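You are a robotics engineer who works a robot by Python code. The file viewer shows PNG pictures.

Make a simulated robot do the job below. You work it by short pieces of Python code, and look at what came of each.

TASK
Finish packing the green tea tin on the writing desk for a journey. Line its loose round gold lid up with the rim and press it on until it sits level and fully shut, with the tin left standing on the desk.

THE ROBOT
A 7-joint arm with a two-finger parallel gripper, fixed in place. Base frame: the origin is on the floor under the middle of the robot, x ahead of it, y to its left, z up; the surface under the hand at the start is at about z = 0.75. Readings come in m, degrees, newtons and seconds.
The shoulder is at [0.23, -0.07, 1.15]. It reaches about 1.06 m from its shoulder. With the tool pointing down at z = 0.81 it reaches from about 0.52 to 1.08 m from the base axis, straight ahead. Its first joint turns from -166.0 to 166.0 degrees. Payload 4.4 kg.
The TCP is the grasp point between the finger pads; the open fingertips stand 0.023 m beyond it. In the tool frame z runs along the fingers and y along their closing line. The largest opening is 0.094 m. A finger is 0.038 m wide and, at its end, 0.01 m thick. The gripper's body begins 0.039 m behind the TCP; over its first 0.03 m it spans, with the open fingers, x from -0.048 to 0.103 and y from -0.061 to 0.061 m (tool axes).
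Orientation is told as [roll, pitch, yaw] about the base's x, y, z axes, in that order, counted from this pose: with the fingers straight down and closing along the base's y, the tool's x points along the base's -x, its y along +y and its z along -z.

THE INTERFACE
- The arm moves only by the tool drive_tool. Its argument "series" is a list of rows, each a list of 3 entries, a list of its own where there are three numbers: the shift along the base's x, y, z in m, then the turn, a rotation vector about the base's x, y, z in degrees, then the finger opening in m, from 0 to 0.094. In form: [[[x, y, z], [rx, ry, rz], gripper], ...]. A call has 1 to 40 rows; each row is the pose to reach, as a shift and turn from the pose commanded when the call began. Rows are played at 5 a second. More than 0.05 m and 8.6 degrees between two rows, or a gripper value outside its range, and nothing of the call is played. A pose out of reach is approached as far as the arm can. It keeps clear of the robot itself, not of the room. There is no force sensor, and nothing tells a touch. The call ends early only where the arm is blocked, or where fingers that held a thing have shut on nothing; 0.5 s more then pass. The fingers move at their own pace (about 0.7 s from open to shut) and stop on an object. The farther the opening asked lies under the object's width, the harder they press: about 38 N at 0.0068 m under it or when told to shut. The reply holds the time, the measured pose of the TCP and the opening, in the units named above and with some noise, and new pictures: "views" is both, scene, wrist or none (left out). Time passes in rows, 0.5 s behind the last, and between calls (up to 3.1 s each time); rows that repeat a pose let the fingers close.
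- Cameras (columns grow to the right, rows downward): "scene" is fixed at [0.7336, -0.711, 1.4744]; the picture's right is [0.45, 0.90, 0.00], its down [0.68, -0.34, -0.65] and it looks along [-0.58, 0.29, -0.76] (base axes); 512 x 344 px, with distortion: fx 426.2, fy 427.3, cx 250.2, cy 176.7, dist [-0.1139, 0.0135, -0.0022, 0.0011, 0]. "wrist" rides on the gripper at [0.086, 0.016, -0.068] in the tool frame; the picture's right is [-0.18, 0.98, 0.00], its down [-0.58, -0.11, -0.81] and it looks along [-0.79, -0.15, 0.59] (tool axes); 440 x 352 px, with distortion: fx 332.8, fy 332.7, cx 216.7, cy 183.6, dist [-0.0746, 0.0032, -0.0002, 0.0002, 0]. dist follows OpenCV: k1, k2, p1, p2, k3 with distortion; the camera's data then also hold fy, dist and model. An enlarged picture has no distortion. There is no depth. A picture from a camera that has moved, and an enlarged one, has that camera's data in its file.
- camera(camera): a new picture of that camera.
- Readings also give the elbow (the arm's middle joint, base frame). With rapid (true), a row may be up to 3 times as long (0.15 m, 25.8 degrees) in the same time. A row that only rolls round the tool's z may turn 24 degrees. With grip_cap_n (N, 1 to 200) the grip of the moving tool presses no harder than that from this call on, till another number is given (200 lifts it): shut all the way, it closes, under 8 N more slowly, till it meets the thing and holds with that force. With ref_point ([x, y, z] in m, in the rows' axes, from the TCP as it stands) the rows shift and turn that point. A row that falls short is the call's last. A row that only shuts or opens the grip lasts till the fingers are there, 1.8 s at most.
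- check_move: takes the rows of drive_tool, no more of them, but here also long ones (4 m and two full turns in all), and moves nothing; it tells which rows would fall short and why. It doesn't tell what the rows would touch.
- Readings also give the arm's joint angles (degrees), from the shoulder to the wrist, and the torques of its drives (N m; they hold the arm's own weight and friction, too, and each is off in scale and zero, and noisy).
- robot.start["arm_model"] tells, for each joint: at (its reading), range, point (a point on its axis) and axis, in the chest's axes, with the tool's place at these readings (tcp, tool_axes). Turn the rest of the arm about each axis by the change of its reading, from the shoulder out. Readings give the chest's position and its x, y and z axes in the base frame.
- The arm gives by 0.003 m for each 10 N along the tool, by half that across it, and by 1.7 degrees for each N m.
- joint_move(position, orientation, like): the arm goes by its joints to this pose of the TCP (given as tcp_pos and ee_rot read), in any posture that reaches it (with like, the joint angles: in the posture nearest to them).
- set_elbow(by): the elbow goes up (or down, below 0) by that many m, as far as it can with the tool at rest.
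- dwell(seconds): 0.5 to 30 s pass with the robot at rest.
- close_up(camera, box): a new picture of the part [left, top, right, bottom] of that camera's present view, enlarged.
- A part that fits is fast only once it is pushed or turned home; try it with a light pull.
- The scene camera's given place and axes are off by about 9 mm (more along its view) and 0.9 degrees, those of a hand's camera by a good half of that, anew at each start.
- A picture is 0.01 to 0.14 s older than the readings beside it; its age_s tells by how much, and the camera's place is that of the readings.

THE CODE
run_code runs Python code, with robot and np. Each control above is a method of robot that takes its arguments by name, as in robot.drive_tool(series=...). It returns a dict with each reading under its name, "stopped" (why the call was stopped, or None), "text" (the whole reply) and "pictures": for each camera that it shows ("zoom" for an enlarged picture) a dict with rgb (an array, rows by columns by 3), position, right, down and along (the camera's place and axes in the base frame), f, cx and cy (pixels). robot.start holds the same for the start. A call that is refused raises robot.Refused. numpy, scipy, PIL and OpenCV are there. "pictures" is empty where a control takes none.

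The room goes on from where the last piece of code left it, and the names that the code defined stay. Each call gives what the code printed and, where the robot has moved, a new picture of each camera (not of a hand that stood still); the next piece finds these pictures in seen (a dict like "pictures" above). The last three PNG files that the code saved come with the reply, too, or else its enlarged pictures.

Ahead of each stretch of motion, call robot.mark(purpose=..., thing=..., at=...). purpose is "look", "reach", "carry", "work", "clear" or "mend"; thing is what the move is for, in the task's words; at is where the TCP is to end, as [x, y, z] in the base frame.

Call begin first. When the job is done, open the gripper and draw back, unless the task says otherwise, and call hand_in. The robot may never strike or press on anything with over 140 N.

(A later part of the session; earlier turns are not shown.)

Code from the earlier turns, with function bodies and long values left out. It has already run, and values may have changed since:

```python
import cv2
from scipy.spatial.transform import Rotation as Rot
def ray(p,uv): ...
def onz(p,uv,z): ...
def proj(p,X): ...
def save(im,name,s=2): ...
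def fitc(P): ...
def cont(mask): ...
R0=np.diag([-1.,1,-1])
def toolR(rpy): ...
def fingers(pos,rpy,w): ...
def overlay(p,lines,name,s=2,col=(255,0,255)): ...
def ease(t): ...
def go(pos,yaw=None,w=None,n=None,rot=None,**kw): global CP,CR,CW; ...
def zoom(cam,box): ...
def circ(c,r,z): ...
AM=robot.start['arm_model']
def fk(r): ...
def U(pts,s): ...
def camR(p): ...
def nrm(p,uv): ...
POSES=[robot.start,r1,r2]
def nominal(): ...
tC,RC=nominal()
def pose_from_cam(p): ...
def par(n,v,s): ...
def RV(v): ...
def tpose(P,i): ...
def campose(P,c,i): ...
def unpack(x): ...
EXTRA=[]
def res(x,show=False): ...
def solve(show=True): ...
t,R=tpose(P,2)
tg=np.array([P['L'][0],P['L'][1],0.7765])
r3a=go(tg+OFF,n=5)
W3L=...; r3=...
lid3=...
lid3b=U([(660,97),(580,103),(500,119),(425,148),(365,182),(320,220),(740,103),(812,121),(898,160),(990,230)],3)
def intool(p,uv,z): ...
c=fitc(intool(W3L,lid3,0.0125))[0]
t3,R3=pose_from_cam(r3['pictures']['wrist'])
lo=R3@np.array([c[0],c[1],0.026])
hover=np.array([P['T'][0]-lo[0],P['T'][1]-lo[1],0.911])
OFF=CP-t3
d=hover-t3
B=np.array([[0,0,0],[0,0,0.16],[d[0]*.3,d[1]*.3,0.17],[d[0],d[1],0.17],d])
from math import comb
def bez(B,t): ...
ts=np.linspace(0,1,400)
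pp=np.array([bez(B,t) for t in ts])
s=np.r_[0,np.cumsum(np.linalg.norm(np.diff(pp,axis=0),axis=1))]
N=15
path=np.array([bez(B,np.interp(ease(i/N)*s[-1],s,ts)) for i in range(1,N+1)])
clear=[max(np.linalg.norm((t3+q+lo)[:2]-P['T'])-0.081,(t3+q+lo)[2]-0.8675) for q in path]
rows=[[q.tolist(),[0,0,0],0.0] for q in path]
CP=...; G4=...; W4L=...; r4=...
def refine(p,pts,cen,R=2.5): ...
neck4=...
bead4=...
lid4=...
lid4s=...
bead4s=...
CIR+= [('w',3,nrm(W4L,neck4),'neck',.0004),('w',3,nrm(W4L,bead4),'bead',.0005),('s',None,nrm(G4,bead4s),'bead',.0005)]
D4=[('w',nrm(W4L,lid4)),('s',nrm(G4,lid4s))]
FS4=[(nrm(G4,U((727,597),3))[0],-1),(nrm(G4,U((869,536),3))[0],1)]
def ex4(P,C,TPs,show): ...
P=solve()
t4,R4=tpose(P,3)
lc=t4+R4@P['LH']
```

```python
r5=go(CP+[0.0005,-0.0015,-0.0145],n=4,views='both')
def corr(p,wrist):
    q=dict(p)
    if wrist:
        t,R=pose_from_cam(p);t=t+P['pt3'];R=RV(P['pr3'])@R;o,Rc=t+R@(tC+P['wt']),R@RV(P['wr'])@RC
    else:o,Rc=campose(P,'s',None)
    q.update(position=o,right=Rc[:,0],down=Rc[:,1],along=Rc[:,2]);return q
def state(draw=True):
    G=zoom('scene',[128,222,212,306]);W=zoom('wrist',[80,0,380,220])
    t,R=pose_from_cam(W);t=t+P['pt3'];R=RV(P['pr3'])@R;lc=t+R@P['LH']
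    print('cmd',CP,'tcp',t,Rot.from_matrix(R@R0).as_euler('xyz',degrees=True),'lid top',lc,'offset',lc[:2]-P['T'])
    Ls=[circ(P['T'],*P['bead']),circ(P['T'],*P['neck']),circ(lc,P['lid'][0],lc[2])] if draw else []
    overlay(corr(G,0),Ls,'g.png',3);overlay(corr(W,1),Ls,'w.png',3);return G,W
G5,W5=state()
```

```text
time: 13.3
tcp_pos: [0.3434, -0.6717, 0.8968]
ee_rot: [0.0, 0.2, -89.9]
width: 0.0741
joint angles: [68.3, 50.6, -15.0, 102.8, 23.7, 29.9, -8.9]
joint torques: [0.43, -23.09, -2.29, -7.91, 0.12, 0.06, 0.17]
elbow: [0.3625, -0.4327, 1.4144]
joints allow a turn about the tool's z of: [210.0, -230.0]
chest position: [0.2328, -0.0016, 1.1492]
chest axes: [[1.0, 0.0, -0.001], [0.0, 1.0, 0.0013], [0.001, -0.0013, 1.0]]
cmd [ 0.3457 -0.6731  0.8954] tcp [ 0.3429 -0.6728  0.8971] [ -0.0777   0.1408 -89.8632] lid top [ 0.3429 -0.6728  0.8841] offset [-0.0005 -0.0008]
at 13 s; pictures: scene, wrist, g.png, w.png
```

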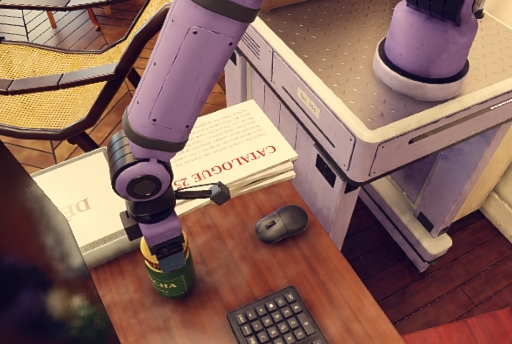

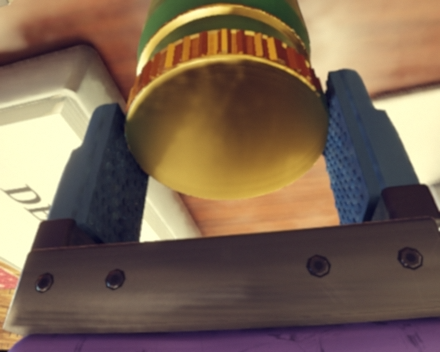

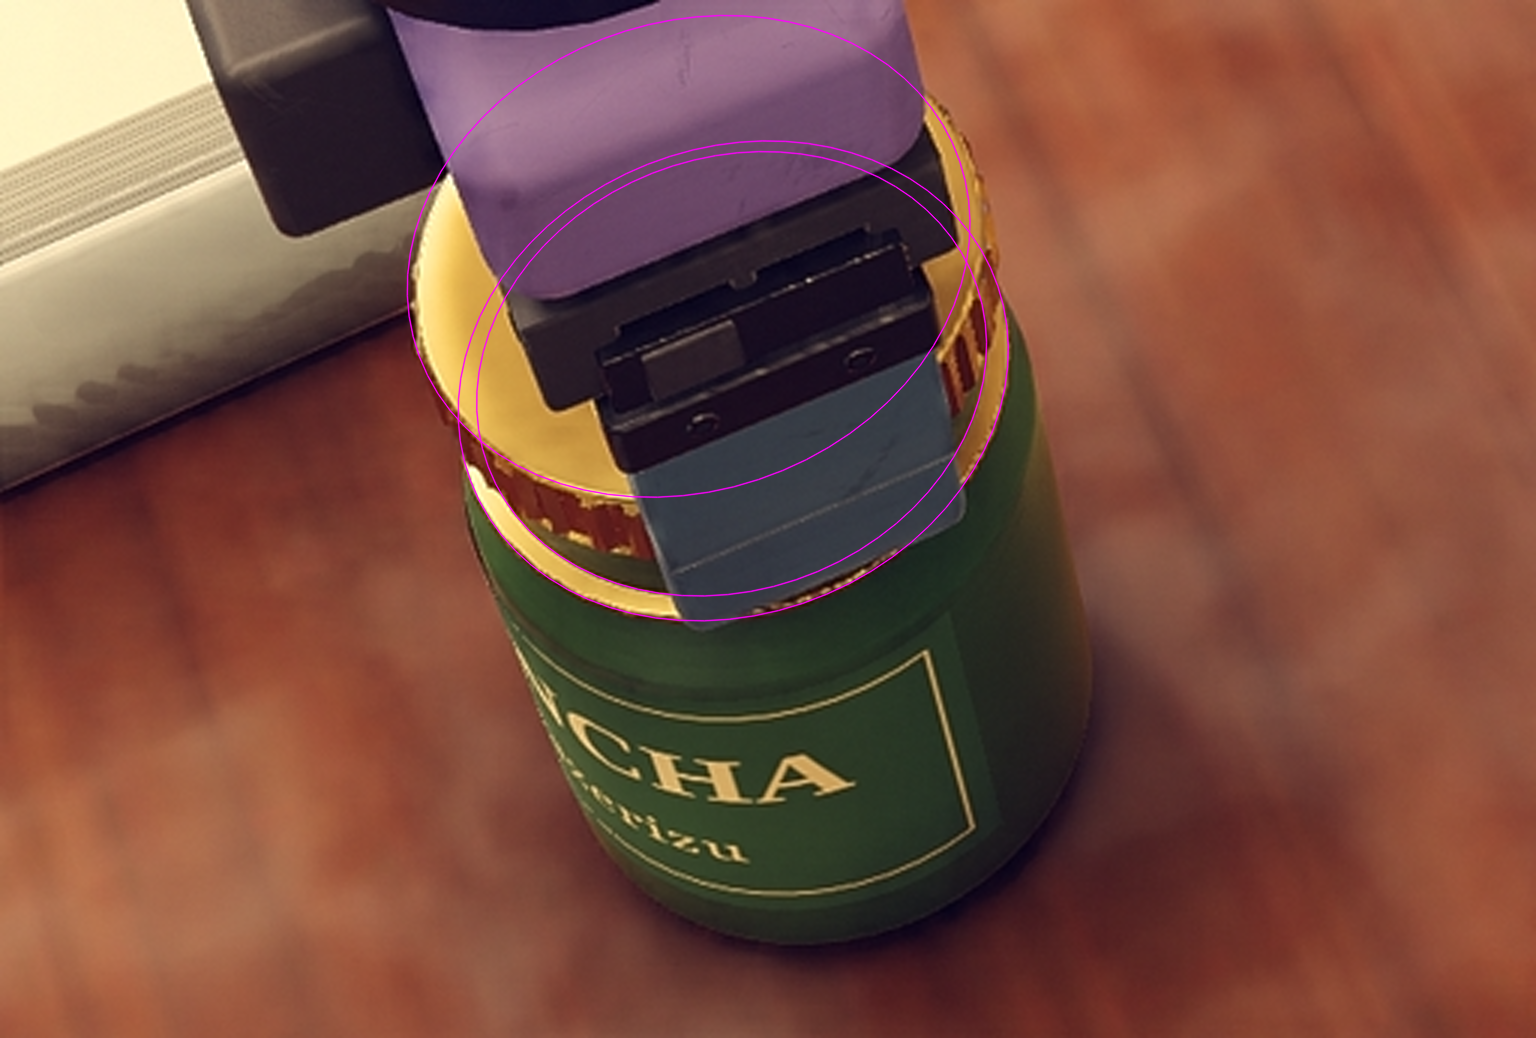

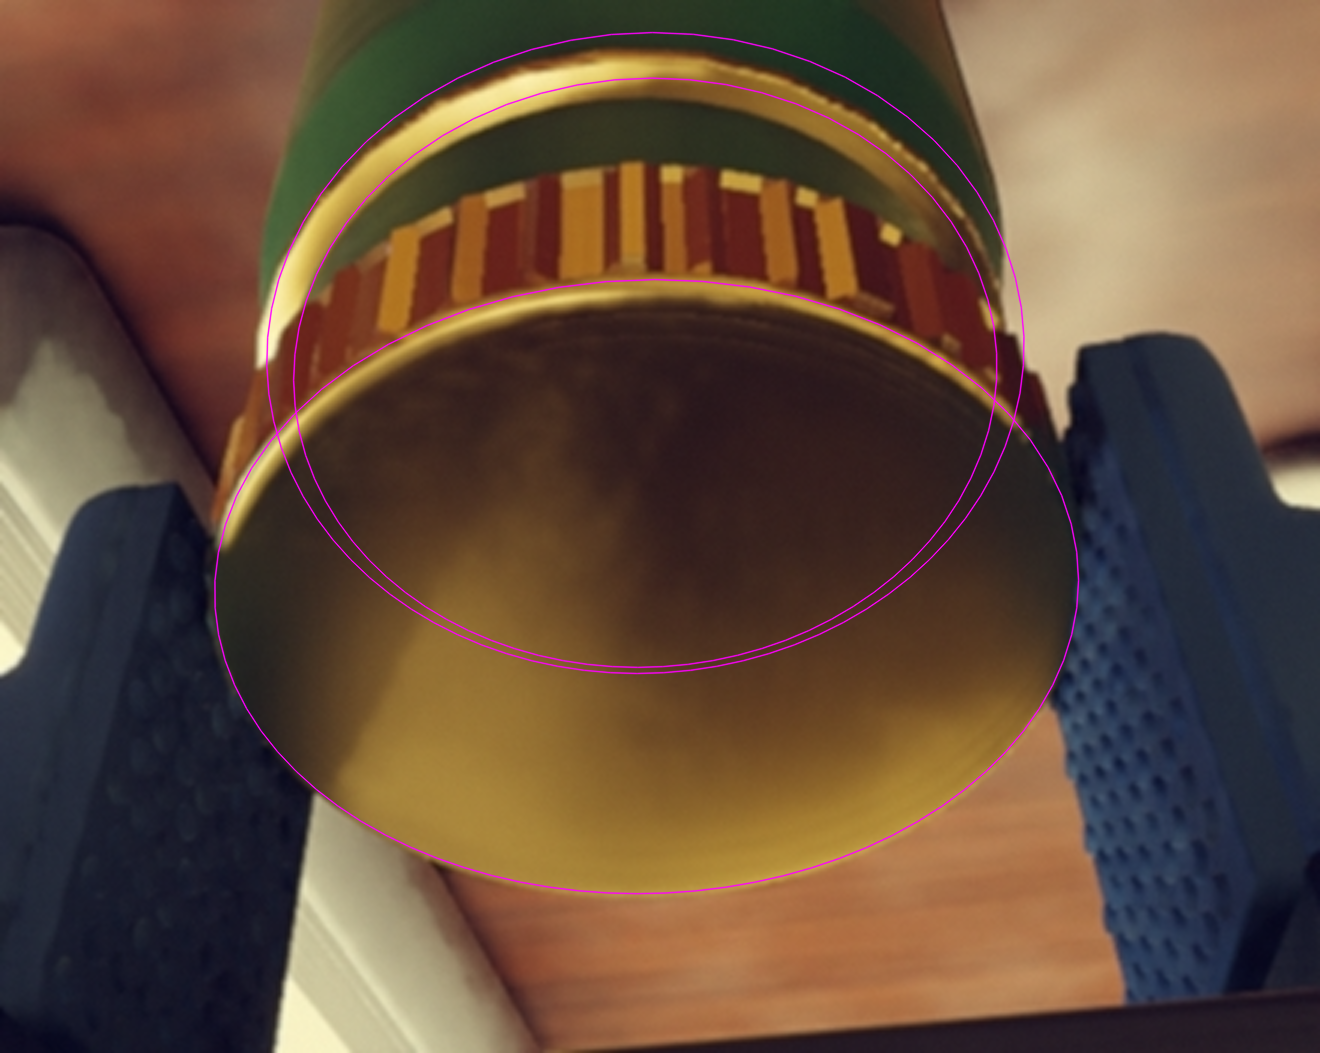

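```python
POSES.append(r5)
for i in range(5):par(f'pt{i}',[0]*3,.001);par(f'pr{i}',[0]*3,np.radians(.12))
neck5=refine(W5,U([(660,99),(580,104),(500,127),(430,166),(370,217),(322,280),(740,109),(810,135),(880,180),(930,228)],3),np.array([215,130.]))
bead5=refine(W5,U([(640,50),(560,60),(480,86),(400,129),(335,188),(290,255),(263,330),(740,59),(820,87),(890,130),(950,187),(990,255)],3),np.array([215,125.]))
lid5=refine(W5,U([(660,276),(550,286),(430,324),(330,386),(260,455),(220,535),(330,802),(400,844),(500,880),(580,893),(660,896),(760,884),(860,854),(950,806),(1020,748)],3),np.array([215,195.]))
lid5s=refine(G5,U([(445,186),(422,240),(415,300),(425,360),(452,415),(495,460),(555,489),(615,500),(935,103),(962,145),(977,200),(975,255),(955,312)],3),np.array([231,86.]))
CIR+= [('w',4,nrm(W5,neck5),'neck',.0004),('w',4,nrm(W5,bead5),'bead',.0005)]
HELD=[(3,D4,FS4),(4,[('w',nrm(W5,lid5)),('s',nrm(G5,lid5s))],[(nrm(G5,U((703,425),3))[0],-1),(nrm(G5,U((860,358),3))[0],1)])]
def exh(P,C,TPs,show):
    out=[]
    for i,D,FS in HELD:
        t,Rt=TPs[i];Rl=Rt@RV([*P['Ltilt'],0]);cl_=t+Rt@P['LH']
        for c,n in D:
            o,R=C[(c,i)];o=(o-cl_)@Rl;d=n@R.T@Rl;X=o-d*o[2]/d[:,2:3];e=np.linalg.norm(X[:,:2],axis=1)-P['lid'][0];out.append(e/.0004)
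            if show:print('held',c,np.round(e*1e3,1))
        for n,sg in FS:
            q=P['fs']*[sg,1,1]-[0,(0.094-0.0741)/2,0];o,R=C[('s',i)];X=(t+Rt@q-o)@R;out.append((X[:2]/X[2]-n[:2])/.0005)
            if show:print('fs',out[-1])
    return np.concatenate(out)
EXTRA[:]=[exh]
P=solve()
for i in (3,4):
    t,R=tpose(P,i);print('tcp',t,Rot.from_matrix(R@R0).as_euler('xyz',degrees=True));lc=t+R@P['LH'];print('lid top',lc,'offset',lc[:2]-P['T'])
```

```text
s None lid [-0.26  0.34]
w 1 lid [-0.1   0.19]
w 2 lid [0.06 0.23]
s None lidb [0.   0.25]
s None rim [0.04 0.22]
w 1 rim [-0.03  0.33]
s None bead [0.03 0.18]
w 1 bead [0.09 0.36]
s None neck [0.05 0.18]
w 1 neck [-0.06  0.1 ]
s None bot [0.25 0.37]
w 1 bot [-0.14  0.3 ]
w 2 bot [-0.15  0.42]
w 3 neck [0.04 0.07]
w 3 bead [-0.01  0.18]
s None bead [0.01 0.19]
w 4 neck [-0.04  0.15]
w 4 bead [-0.12  0.19]
s 0 fs [-0.2 -0.1]
s 0 fs [ 0.6 -0. ]
s 0 so [-0.1 -0.1]
s 0 si [0.1 0.3]
s 0 bc [-0.2  0.2]
s 1 fs [ 0.2 -0.3]
s 1 fs [0.9 0.8]
s 1 si [ 0.4 -0.8]
s 1 so [-0.3 -0.5]
s 1 bc [-0.2 -0.3]
s 2 fs [-0.6  0.5]
s 2 fs [-0.8  0.2]
s 2 bc [0.2 0.1]
s 0 tip [-0.  -0.3]
w 2 so [0.2 0.1]
w 2 si [-0.1 -0.1]
w 2 si [-0.  0.]
w 2 so [ 0.2 -0.1]
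w 2 tip [-0.2 -0.1]
w 2 tip [0.2 1.2]
w 2 tip [-0.2 -0. ]
w 2 tip [-0.5 -0.8]
held w [ 0.2  0.2 -0.5 -0.5  0.2  0.2 -0.1 -0.1  0.2  0.3 -1.1 -1.  -0.6 -0.3
  0.3]
held s [ 0.4  0.2  0.   0.1 -0.1 -0.1  0.  -0.2 -0.1 -0.3  0.3  0.4  0.4]
fs [-0.153 -0.829]
fs [-0.0249  0.1656]
held w [ 0.3  0.1  0.3 -0.5  0.2  0.3 -0.  -0.4  0.1  0.3  0.2  0.2  0.5  0.3
  0.3]
held s [ 0.6  0.3  0.   0.  -0.   1.5  0.3 -0.3 -0.1  0.5  0.3  0.2 -0.5]
fs [ 0.1337 -0.2835]
fs [-0.0214  0.3907]
cost 70.11031538820471 504
wt [ 0.005  -0.0034 -0.0047] [0.0004 0.0002 0.0007]
wr [ 0.0023  0.0029 -0.0041] [0.0009 0.0019 0.0017]
st [-0.0062  0.0061 -0.0047] [0.0016 0.0017 0.0019]
sr [-0.0026  0.0007  0.0017] [0.0021 0.0018 0.0025]
pt0 [0.0002 0.     0.    ] [0.0007 0.0007 0.0008]
pr0 [ 0.0002 -0.0008  0.0001] [0.0017 0.0019 0.0019]
pt1 [ 0.0007 -0.001   0.0005] [0.0005 0.0006 0.0006]
pr1 [ 0.002  -0.0011 -0.0012] [0.0018 0.0014 0.0018]
pt2 [-0.0006 -0.0002  0.0005] [0.0005 0.0005 0.0007]
pr2 [-0.0004 -0.0005  0.0015] [0.002  0.0018 0.0021]
L [ 0.3502 -0.5398] [0.0006 0.0006]
T [ 0.3431 -0.6723] [0.0006 0.0007]
lid [0.0372 0.7644] [0.0001 0.001 ]
lidb [0.038  0.7502] [0.0005 0.0017]
rim [0.0349 0.868 ] [0.0001 0.0008]
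bead [0.0377 0.8521] [0.0002 0.0008]
neck [0.0349 0.8537] [0.0002 0.0008]
bot [0.0391 0.7529] [0.0005 0.0012]
fs [ 0.0099  0.0625 -0.0326] [0.0001 0.0004 0.0007]
so [ 0.0256  0.0393 -0.0473] [0.0003 0.0002 0.0006]
siy [0.0216] [0.0001]
bc [ 0.0251  0.0473 -0.0391] [0.0005 0.0006 0.0008]
tip [0.0186 0.0475 0.0231] [0.0002 0.0002 0.0005]
pt3 [-0.0006 -0.     -0.    ] [0.0006 0.0006 0.0006]
pr3 [-0.0006  0.0011  0.    ] [0.0019 0.0019 0.002 ]
LH [-0.0001 -0.      0.0129] [0.0003 0.0002 0.0006]
Ltilt [ 0.0043 -0.01  ] [0.0046 0.0047]
pt4 [ 0.0004  0.001  -0.0008] [0.0006 0.0006 0.0006]
pr4 [ 0.0007 -0.0003  0.    ] [0.002  0.0019 0.002 ]
[np.float64(0.7724), np.float64(0.7734), np.float64(0.7745), np.float64(0.7745), np.float64(0.7717), np.float64(0.7736), np.float64(0.7744), np.float64(0.7724), np.float64(0.7725), np.float64(0.7703), np.float64(0.7714), np.float64(0.7712)]
tcp [ 0.3426 -0.6705  0.9126] [ -0.0646   0.1956 -89.818 ]
lid top [ 0.3426 -0.6705  0.8997] offset [-0.0006  0.0018]
tcp [ 0.3437 -0.6721  0.8966] [ -0.0213   0.1843 -89.865 ]
lid top [ 0.3436 -0.6721  0.8837] offset [0.0005 0.0002]
at 13 s; pictures: none, as the robot has not moved
```

```python
robot.mark(purpose='work',thing='gold lid onto the green tea tin',at=[0.3431,-0.6723,0.881])
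r6=go(CP+[-0.0003,0,-0.025],n=10,views='both')
G6,W6=state(False)
def jac(r):
    q=np.array(r['joint angles'])-np.array(AM['at']);Rr=np.eye(3);tt=np.zeros(3);ax=[];pt=[]
    for i in range(7):
        a=np.array(AM['axis'][i]);o=np.array(AM['point'][i]);ax.append(Rr@a);pt.append(Rr@o+tt)
        Q=Rot.from_rotvec(a*q[i],degrees=True).as_matrix();tt=Rr@(o-Q@o)+tt;Rr=Rr@Q
    p=Rr@np.array(AM['tcp'])+tt
    return np.array([np.cross(a,p-o) for a,o in zip(ax,pt)])
def force(r,ref): return np.linalg.lstsq(jac(r),np.array(r['joint torques'])-np.array(ref['joint torques']),rcond=None)[0]
print('force',force(r6,r5),fk(r5)[0],fk(r6)[0])
```

```text
time: 15.4
tcp_pos: [0.3431, -0.6728, 0.883]
ee_rot: [-0.1, 0.2, -90.0]
width: 0.0741
joint angles: [68.6, 52.2, -14.6, 102.1, 24.0, 29.0, -9.0]
joint torques: [0.53, -12.42, 0.17, -5.4, 0.72, -1.32, 0.14]
elbow: [0.3651, -0.4386, 1.4017]
joints allow a turn about the tool's z of: [210.0, -230.0]
chest position: [0.2298, -0.0002, 1.1509]
chest axes: [[1.0, 0.0, -0.0006], [0.0, 1.0, 0.0003], [0.0006, -0.0003, 1.0]]
cmd [ 0.3454 -0.6731  0.8704] tcp [ 0.344  -0.6732  0.8824] [ -0.1393   0.2727 -89.9665] lid top [ 0.3439 -0.6732  0.8695] offset [ 0.0008 -0.0009]
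force [  1.2987  -3.8413 -19.8396] [ 0.3441 -0.6707  0.897 ] [ 0.3412 -0.6714  0.8847]
at 15 s; pictures: scene, wrist, g.png, w.png
```

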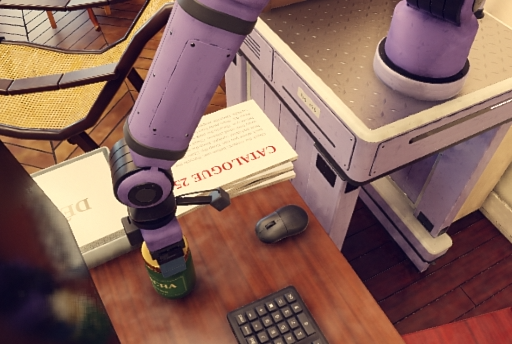

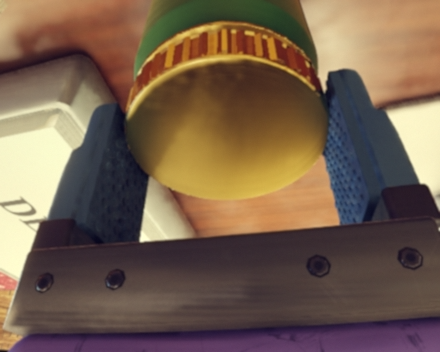

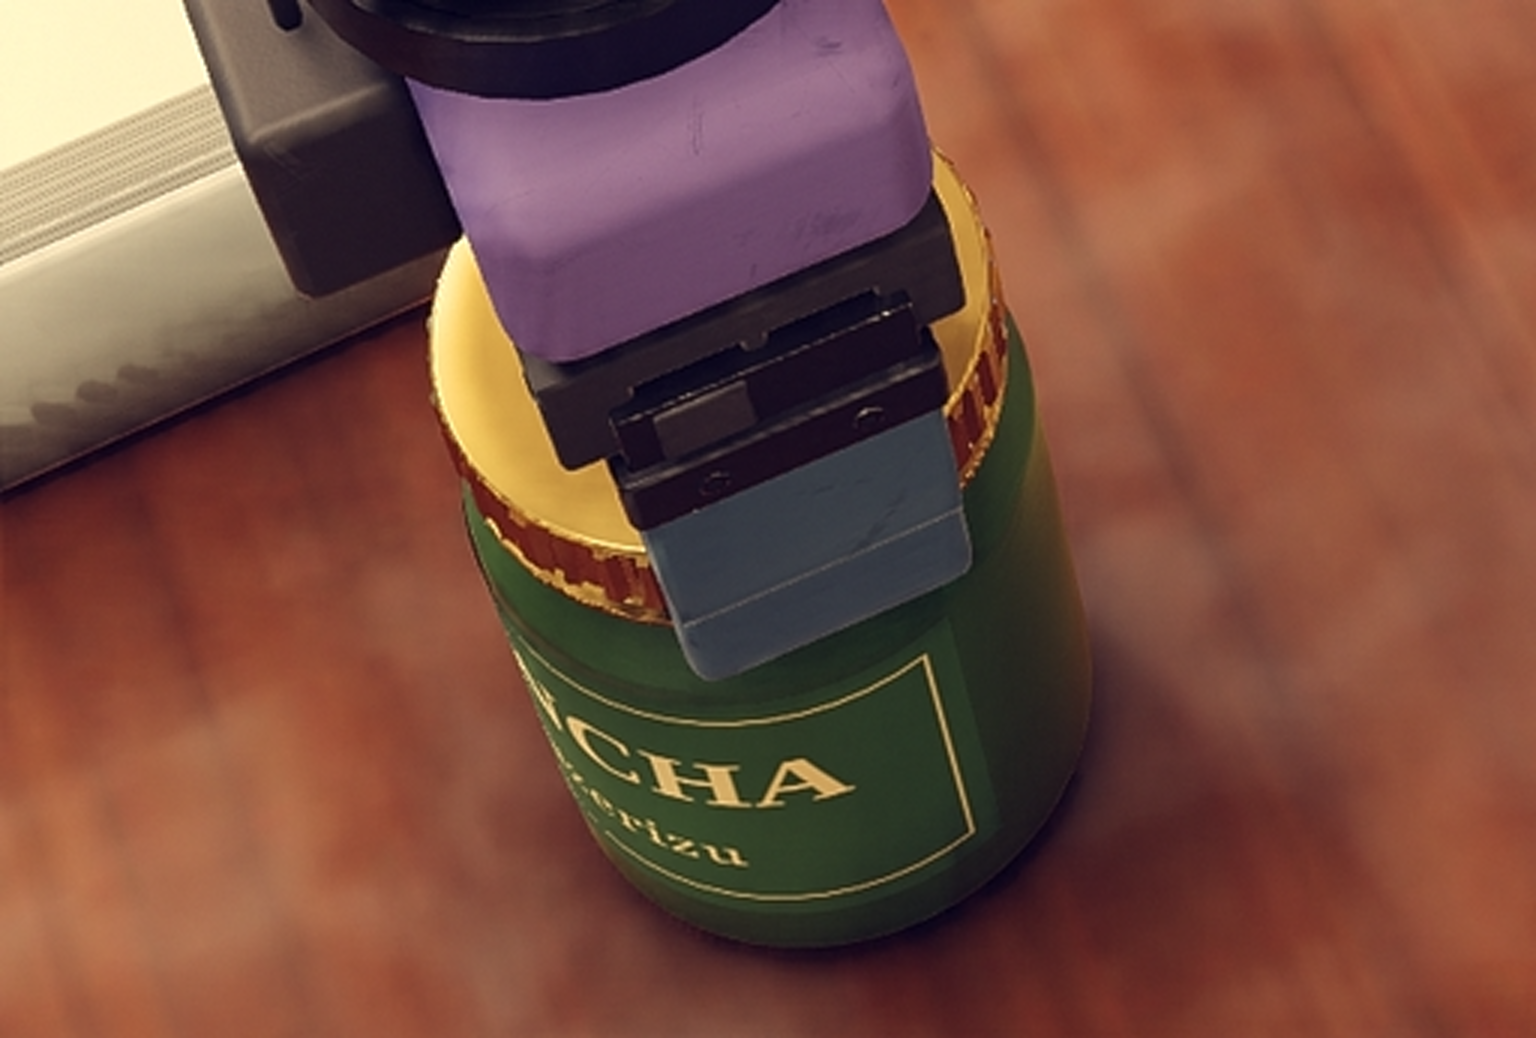

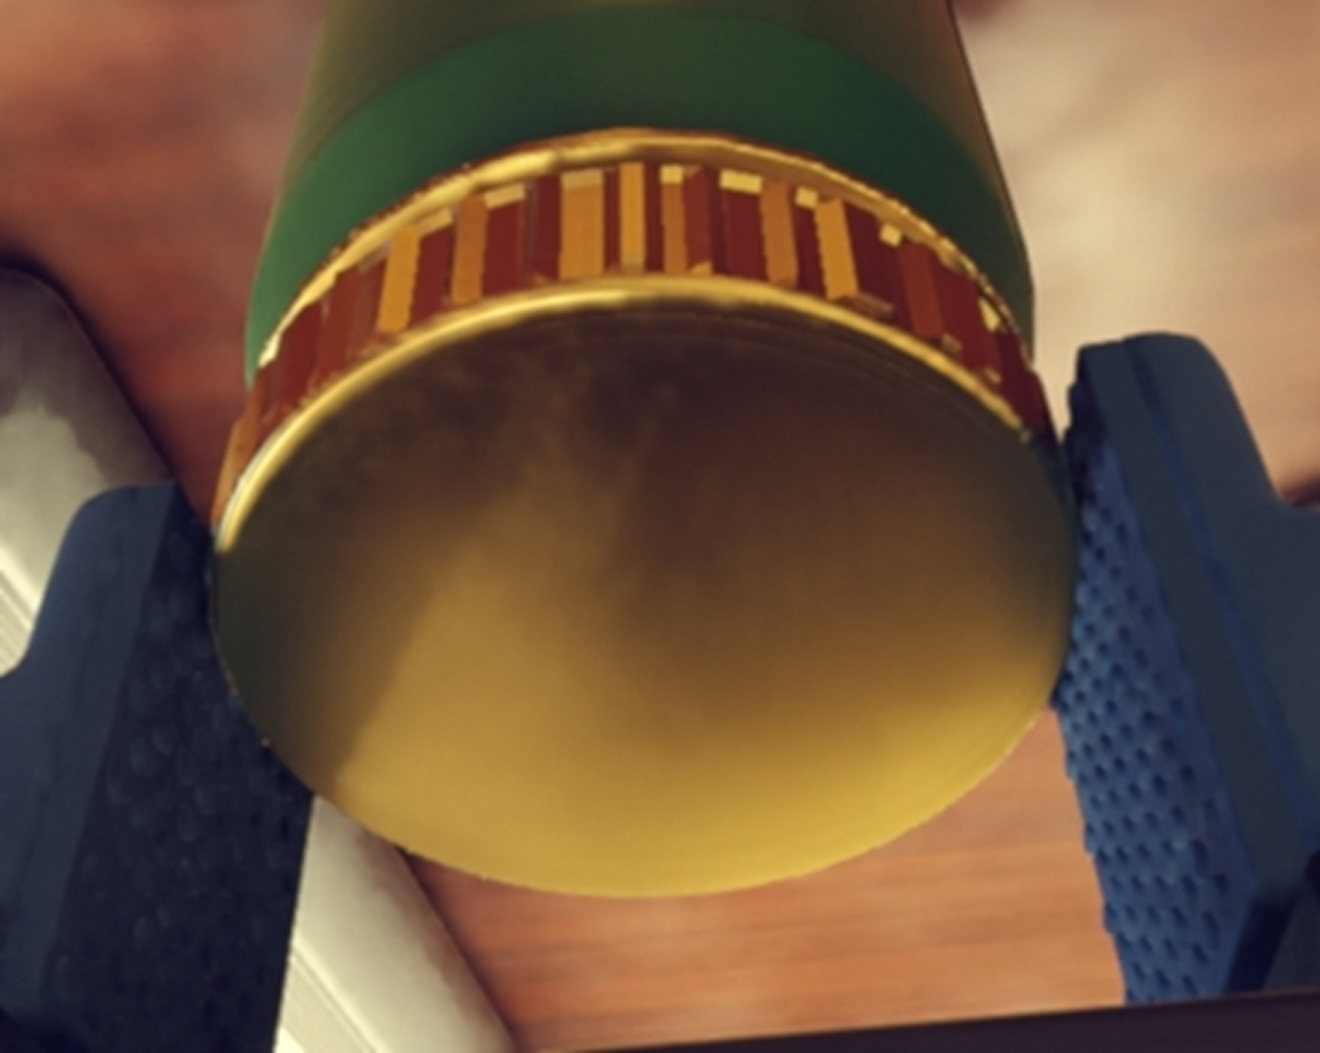

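```python
r7=go(CP+[0,0,-0.008],n=5,views='both')
G7,W7=state(False);print('force',force(r7,r5),fk(r7)[0])
```

```text
time: 16.7
tcp_pos: [0.3439, -0.6729, 0.8793]
ee_rot: [-0.1, -0.1, -90.0]
width: 0.0742
joint angles: [68.7, 52.4, -14.4, 102.0, 24.2, 28.6, -9.1]
joint torques: [-0.92, -8.09, 1.12, -2.15, 0.65, -1.19, 0.1]
elbow: [0.3635, -0.4408, 1.3995]
joints allow a turn about the tool's z of: [210.0, -230.0]
chest position: [0.2296, 0.0001, 1.151]
chest axes: [[1.0, 0.0, -0.0004], [0.0, 1.0, 0.0], [0.0004, 0.0, 1.0]]
cmd [ 0.3454 -0.6731  0.8624] tcp [ 0.343  -0.6739  0.8802] [ -0.1296  -0.0577 -90.0148] lid top [ 0.343  -0.674   0.8673] offset [-0.0001 -0.0017]
force [  2.0433  -0.0531 -25.5302] [ 0.342  -0.6721  0.883 ]
at 17 s; pictures: scene, wrist, g.png, w.png
```

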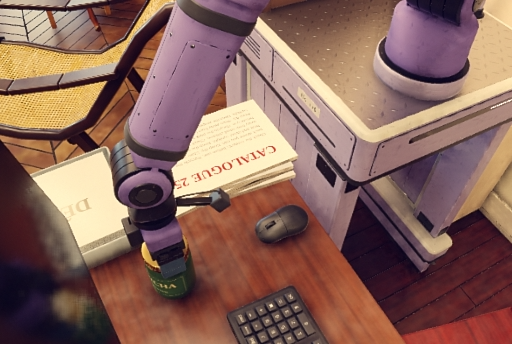

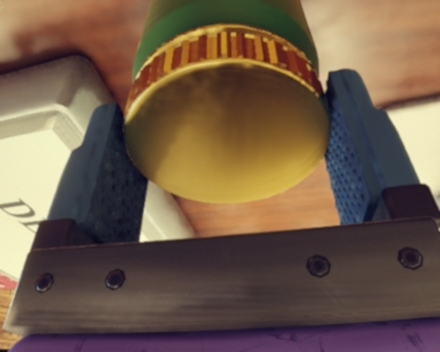

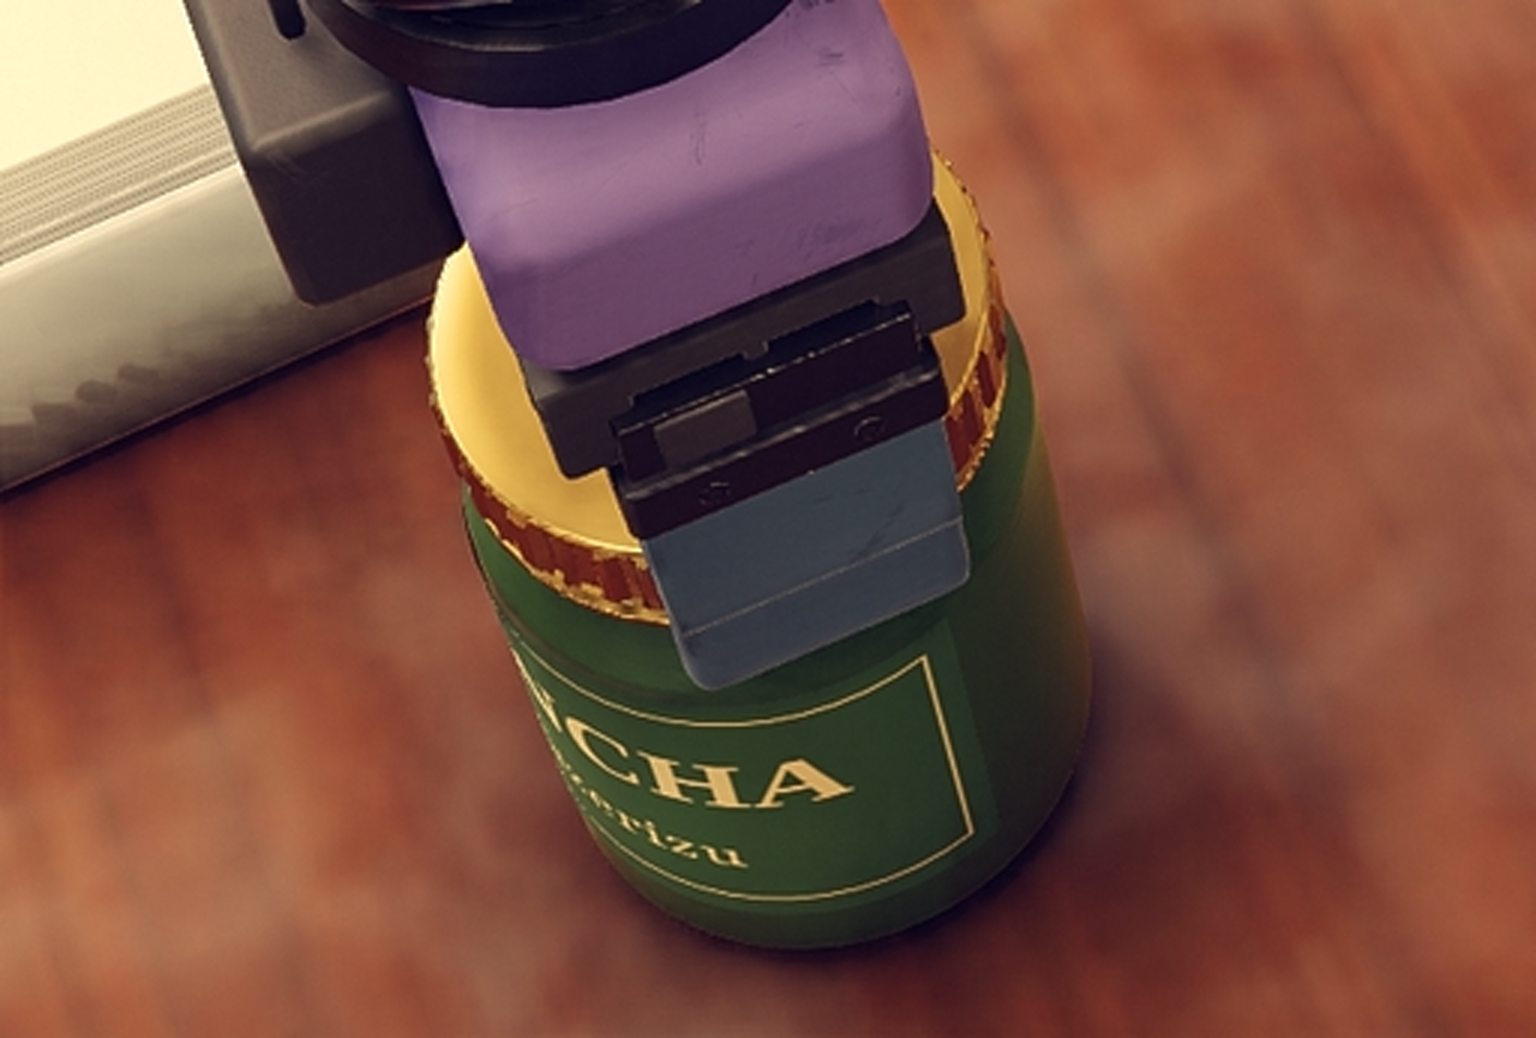

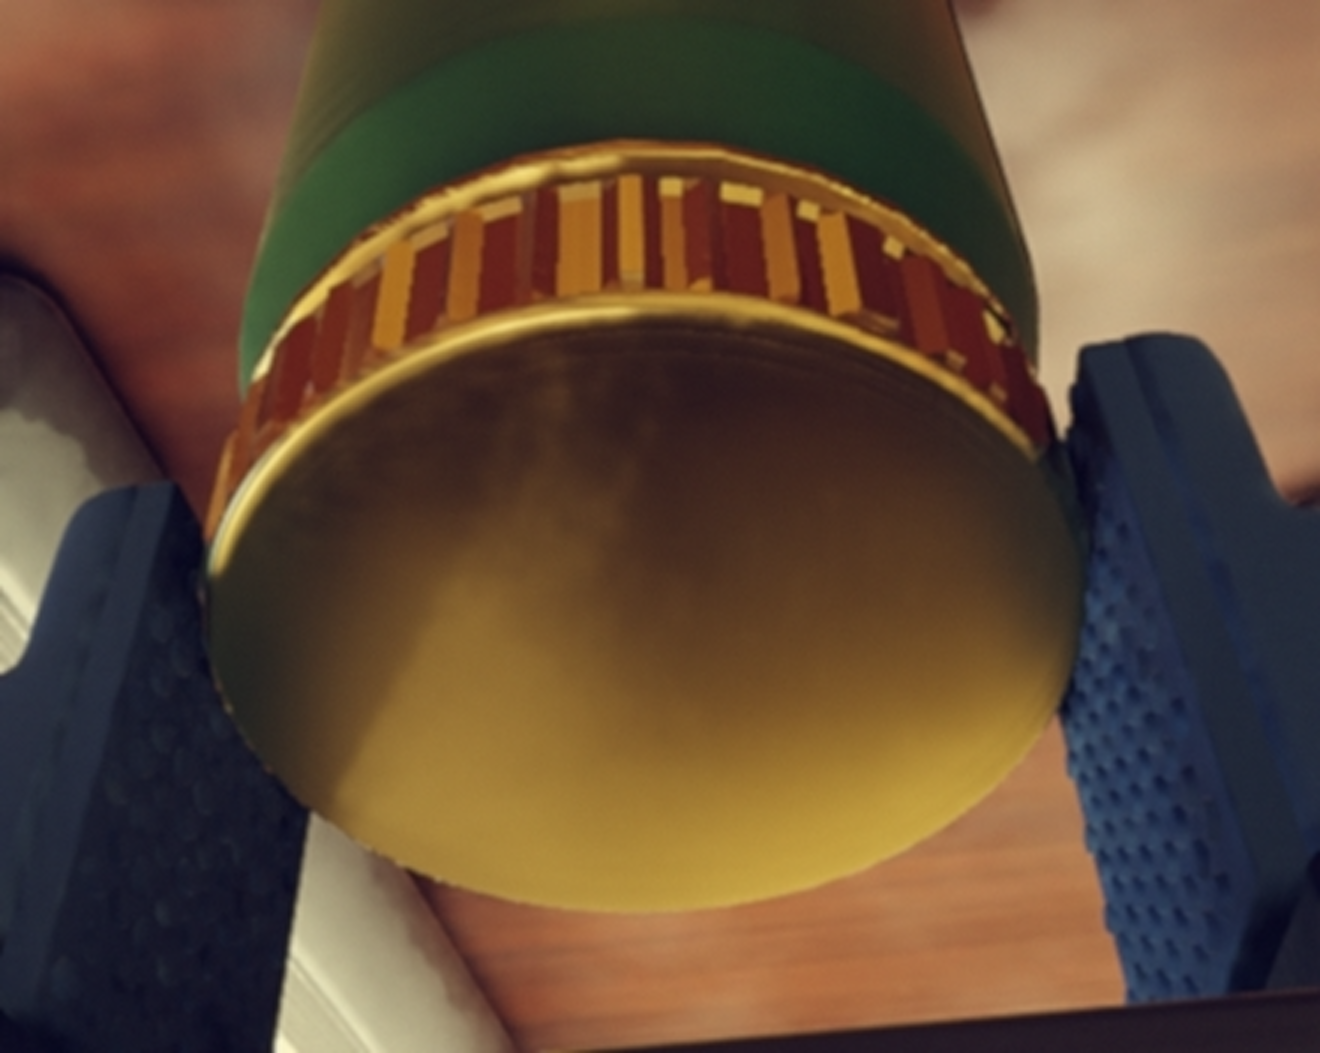

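```python
robot.mark(purpose='work',thing='gold lid, light pull to check the fit',at=[0.3431,-0.6723,0.885])
r8=go([CP[0],CP[1],0.8850],n=7,views='both')
G8,W8=state(False);print('force',force(r8,r5),fk(r8)[0])
def shift(A,B,box):
    x0,y0,x1,y1=box;a=cv2.cvtColor(A['rgb'],cv2.COLOR_RGB2GRAY);b=cv2.cvtColor(B['rgb'],cv2.COLOR_RGB2GRAY)
    a=cv2.resize(a,None,fx=4,fy=4,interpolation=cv2.INTER_CUBIC);b=cv2.resize(b,None,fx=4,fy=4,interpolation=cv2.INTER_CUBIC)
    m=cv2.matchTemplate(b,a[y0*4:y1*4,x0*4:x1*4],cv2.TM_CCOEFF_NORMED);_,v,_,l=cv2.minMaxLoc(m);return (l[0]/4-x0,l[1]/4-y0,v)
for G in (G6,G7,G8):print(shift(G5,G,(195,245,290,295)))
print(proj(corr(G8,0),[[.385,-.672,.8],[.385,-.672,.805]]))
```

```text
time: 18.4
tcp_pos: [0.3437, -0.672, 0.8848]
ee_rot: [0.0, 0.2, -90.0]
width: 0.074
joint angles: [68.6, 51.7, -14.5, 102.3, 24.0, 29.1, -9.0]
joint torques: [0.05, -24.55, -2.27, -8.2, 0.03, 0.04, 0.23]
elbow: [0.3635, -0.4393, 1.4065]
joints allow a turn about the tool's z of: [210.0, -230.0]
chest position: [0.2311, -0.0023, 1.1492]
chest axes: [[1.0, 0.0, -0.001], [0.0, 1.0, 0.0014], [0.001, -0.0014, 1.0]]
cmd [ 0.3454 -0.6731  0.885 ] tcp [ 0.3448 -0.6735  0.8861] [ -0.1244   0.2021 -89.8706] lid top [ 0.3447 -0.6735  0.8732] offset [ 0.0016 -0.0012]
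force [0.3826 0.5889 2.5889] [ 0.3437 -0.673   0.8865]
(-0.25, 1.25, 0.9842042922973633)
(-0.5, 1.75, 0.9859429001808167)
(0.75, -2.25, 0.9813846945762634)
[[296.3078 264.031 ]
 [294.7575 258.7216]]
at 18 s; pictures: scene, wrist, g.png, w.png
```

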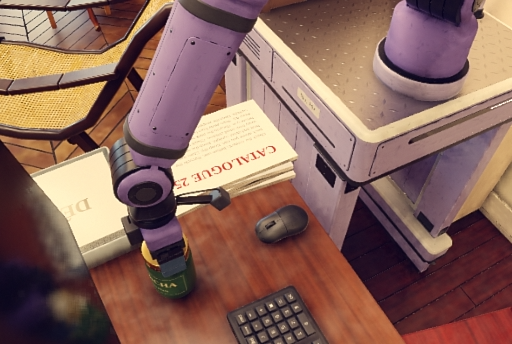

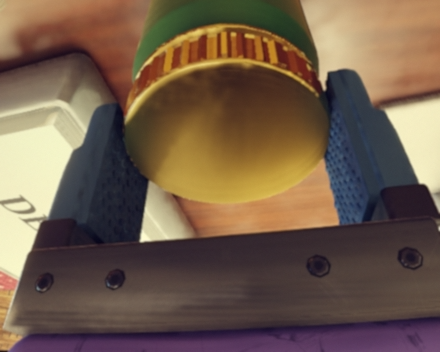

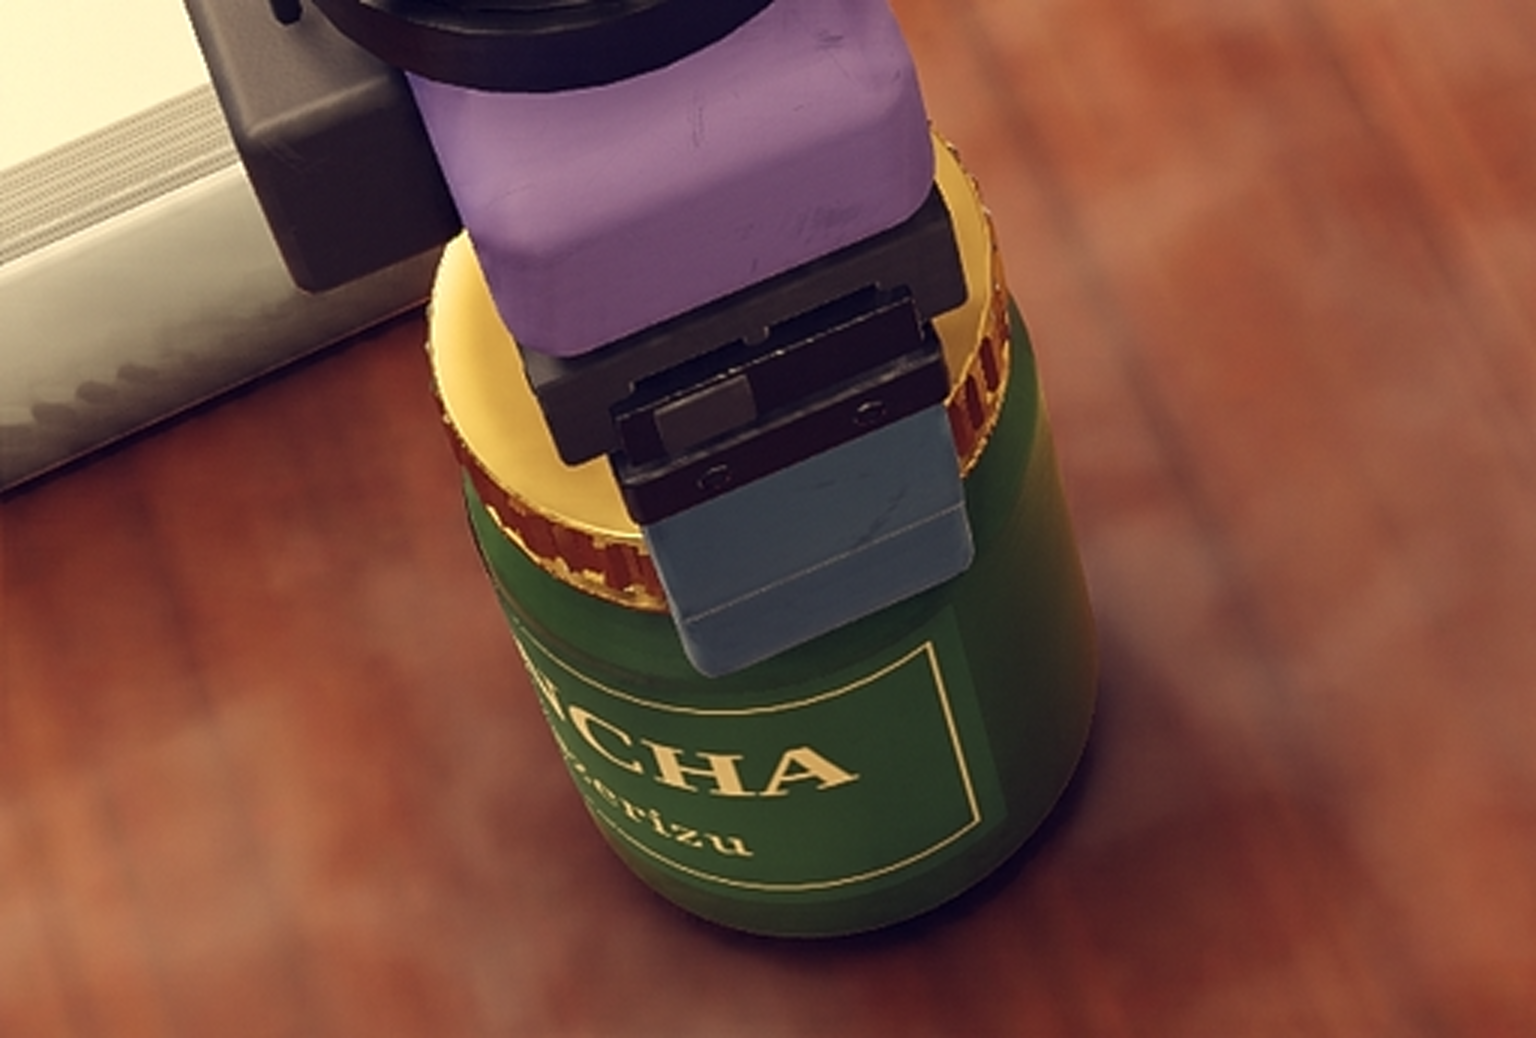

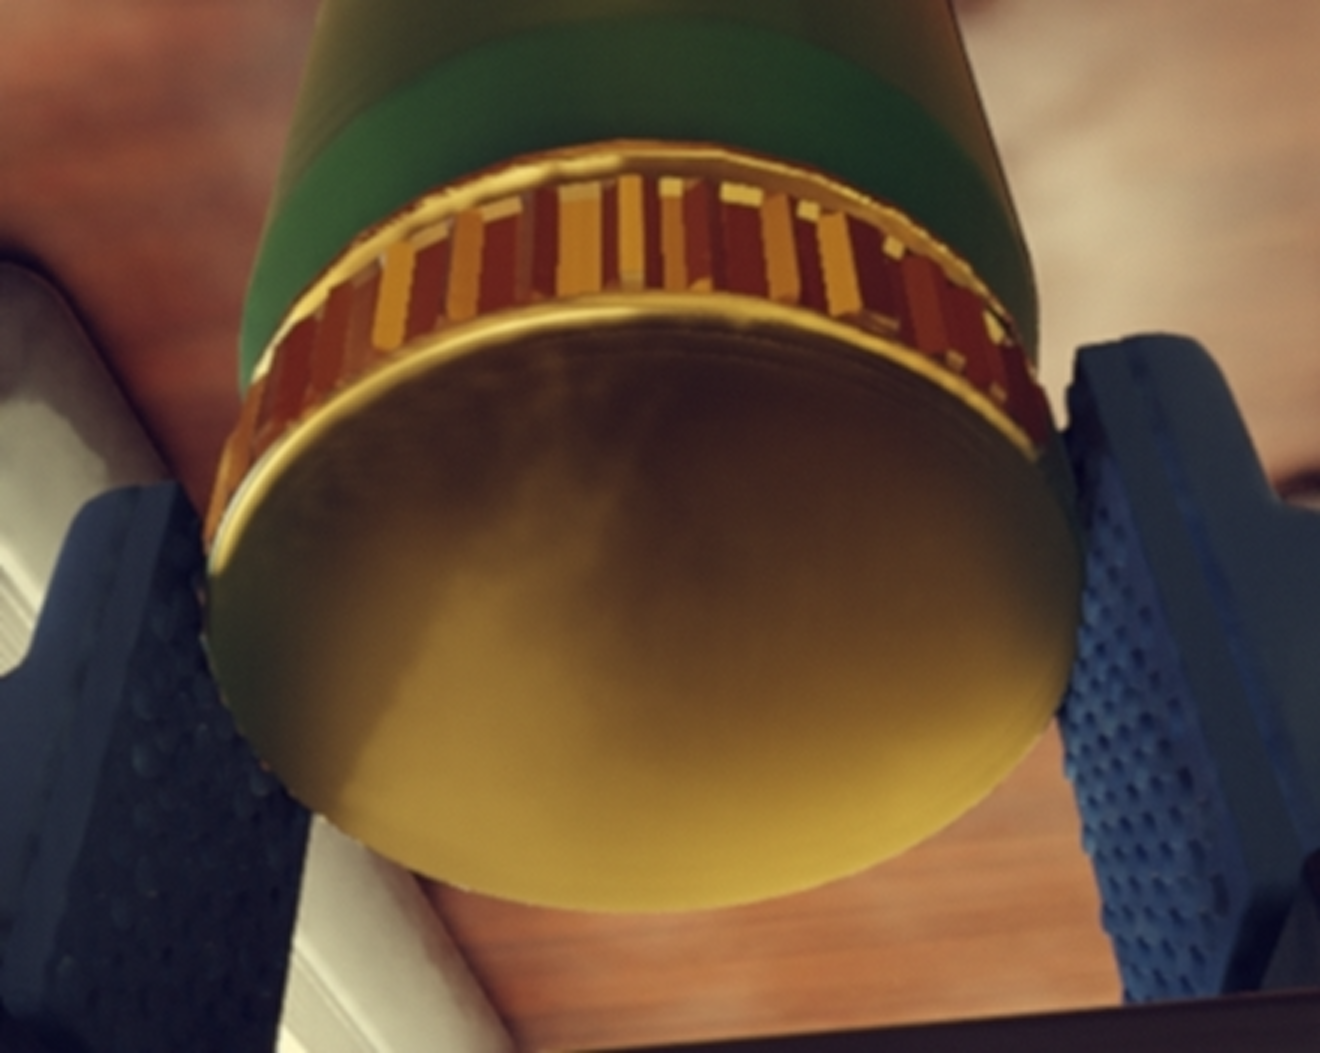

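```python
robot.mark(purpose='carry',thing='green tea tin',at=[0.3431,-0.6723,0.880])
r9=go([CP[0],CP[1],0.8780],n=4);print('force',force(r9,r5))
Gs=zoom('scene',[128,222,212,306]);sh=shift(G5,Gs,(195,245,290,295));print(sh)
if sh[1]>0:
    robot.mark(purpose='clear',thing='green tea tin',at=[0.345,-0.612,0.98])
    rows=[[[0,0,0],[0,0,0],0.094]]
    B=np.array([[0,0,0],[0,0,0.06],[0,0.01,0.09],[0,0.06,0.10]])
    rows+=[[bez(B,ease(i/8)).tolist(),[0,0,0],0.094] for i in range(1,9)]
    r10=robot.drive_tool(series=rows,views='both');CP=CP+B[-1];CW=0.094;print(r10['text'])
    G10=zoom('scene',[128,222,212,306]);W10=zoom('wrist',[130,0,320,150]);save(G10['rgb'],'g.png',3);save(W10['rgb'],'w.png',3)
    print(shift(G5,G10,(195,245,290,295)))
```

```text
time: 19.4
tcp_pos: [0.3437, -0.6735, 0.8804]
ee_rot: [-0.1, 0.1, -90.0]
width: 0.074
joint angles: [68.7, 52.2, -14.3, 102.3, 24.1, 28.5, -9.1]
joint torques: [0.01, -22.07, -1.26, -7.74, 0.33, -0.06, 0.16]
elbow: [0.3623, -0.4406, 1.404]
joints allow a turn about the tool's z of: [210.0, -230.0]
chest position: [0.231, -0.002, 1.1492]
chest axes: [[1.0, 0.0, -0.0009], [0.0, 1.0, 0.0013], [0.0009, -0.0013, 1.0]]
force [ 1.1469 -0.3045 -2.0926]
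(0.5, 2.5, 0.9821580052375793)
time: 21.9
tcp_pos: [0.3436, -0.6137, 0.9794]
ee_rot: [-0.1, 0.1, -90.0]
width: 0.0938
joint angles: [64.1, 38.3, -17.9, 113.6, 21.5, 31.2, -7.0]
joint torques: [0.43, -20.5, -1.81, -7.79, 0.08, 0.0, 0.13]
elbow: [0.3611, -0.3637, 1.4925]
joints allow a turn about the tool's z of: [220.0, -240.0]
chest position: [0.231, -0.002, 1.1492]
chest axes: [[1.0, 0.0, -0.001], [0.0, 1.0, 0.0012], [0.001, -0.0012, 1.0]]
(0.75, 2.5, 0.9869094491004944)
at 22 s; pictures: scene, wrist, g.png, w.png
```

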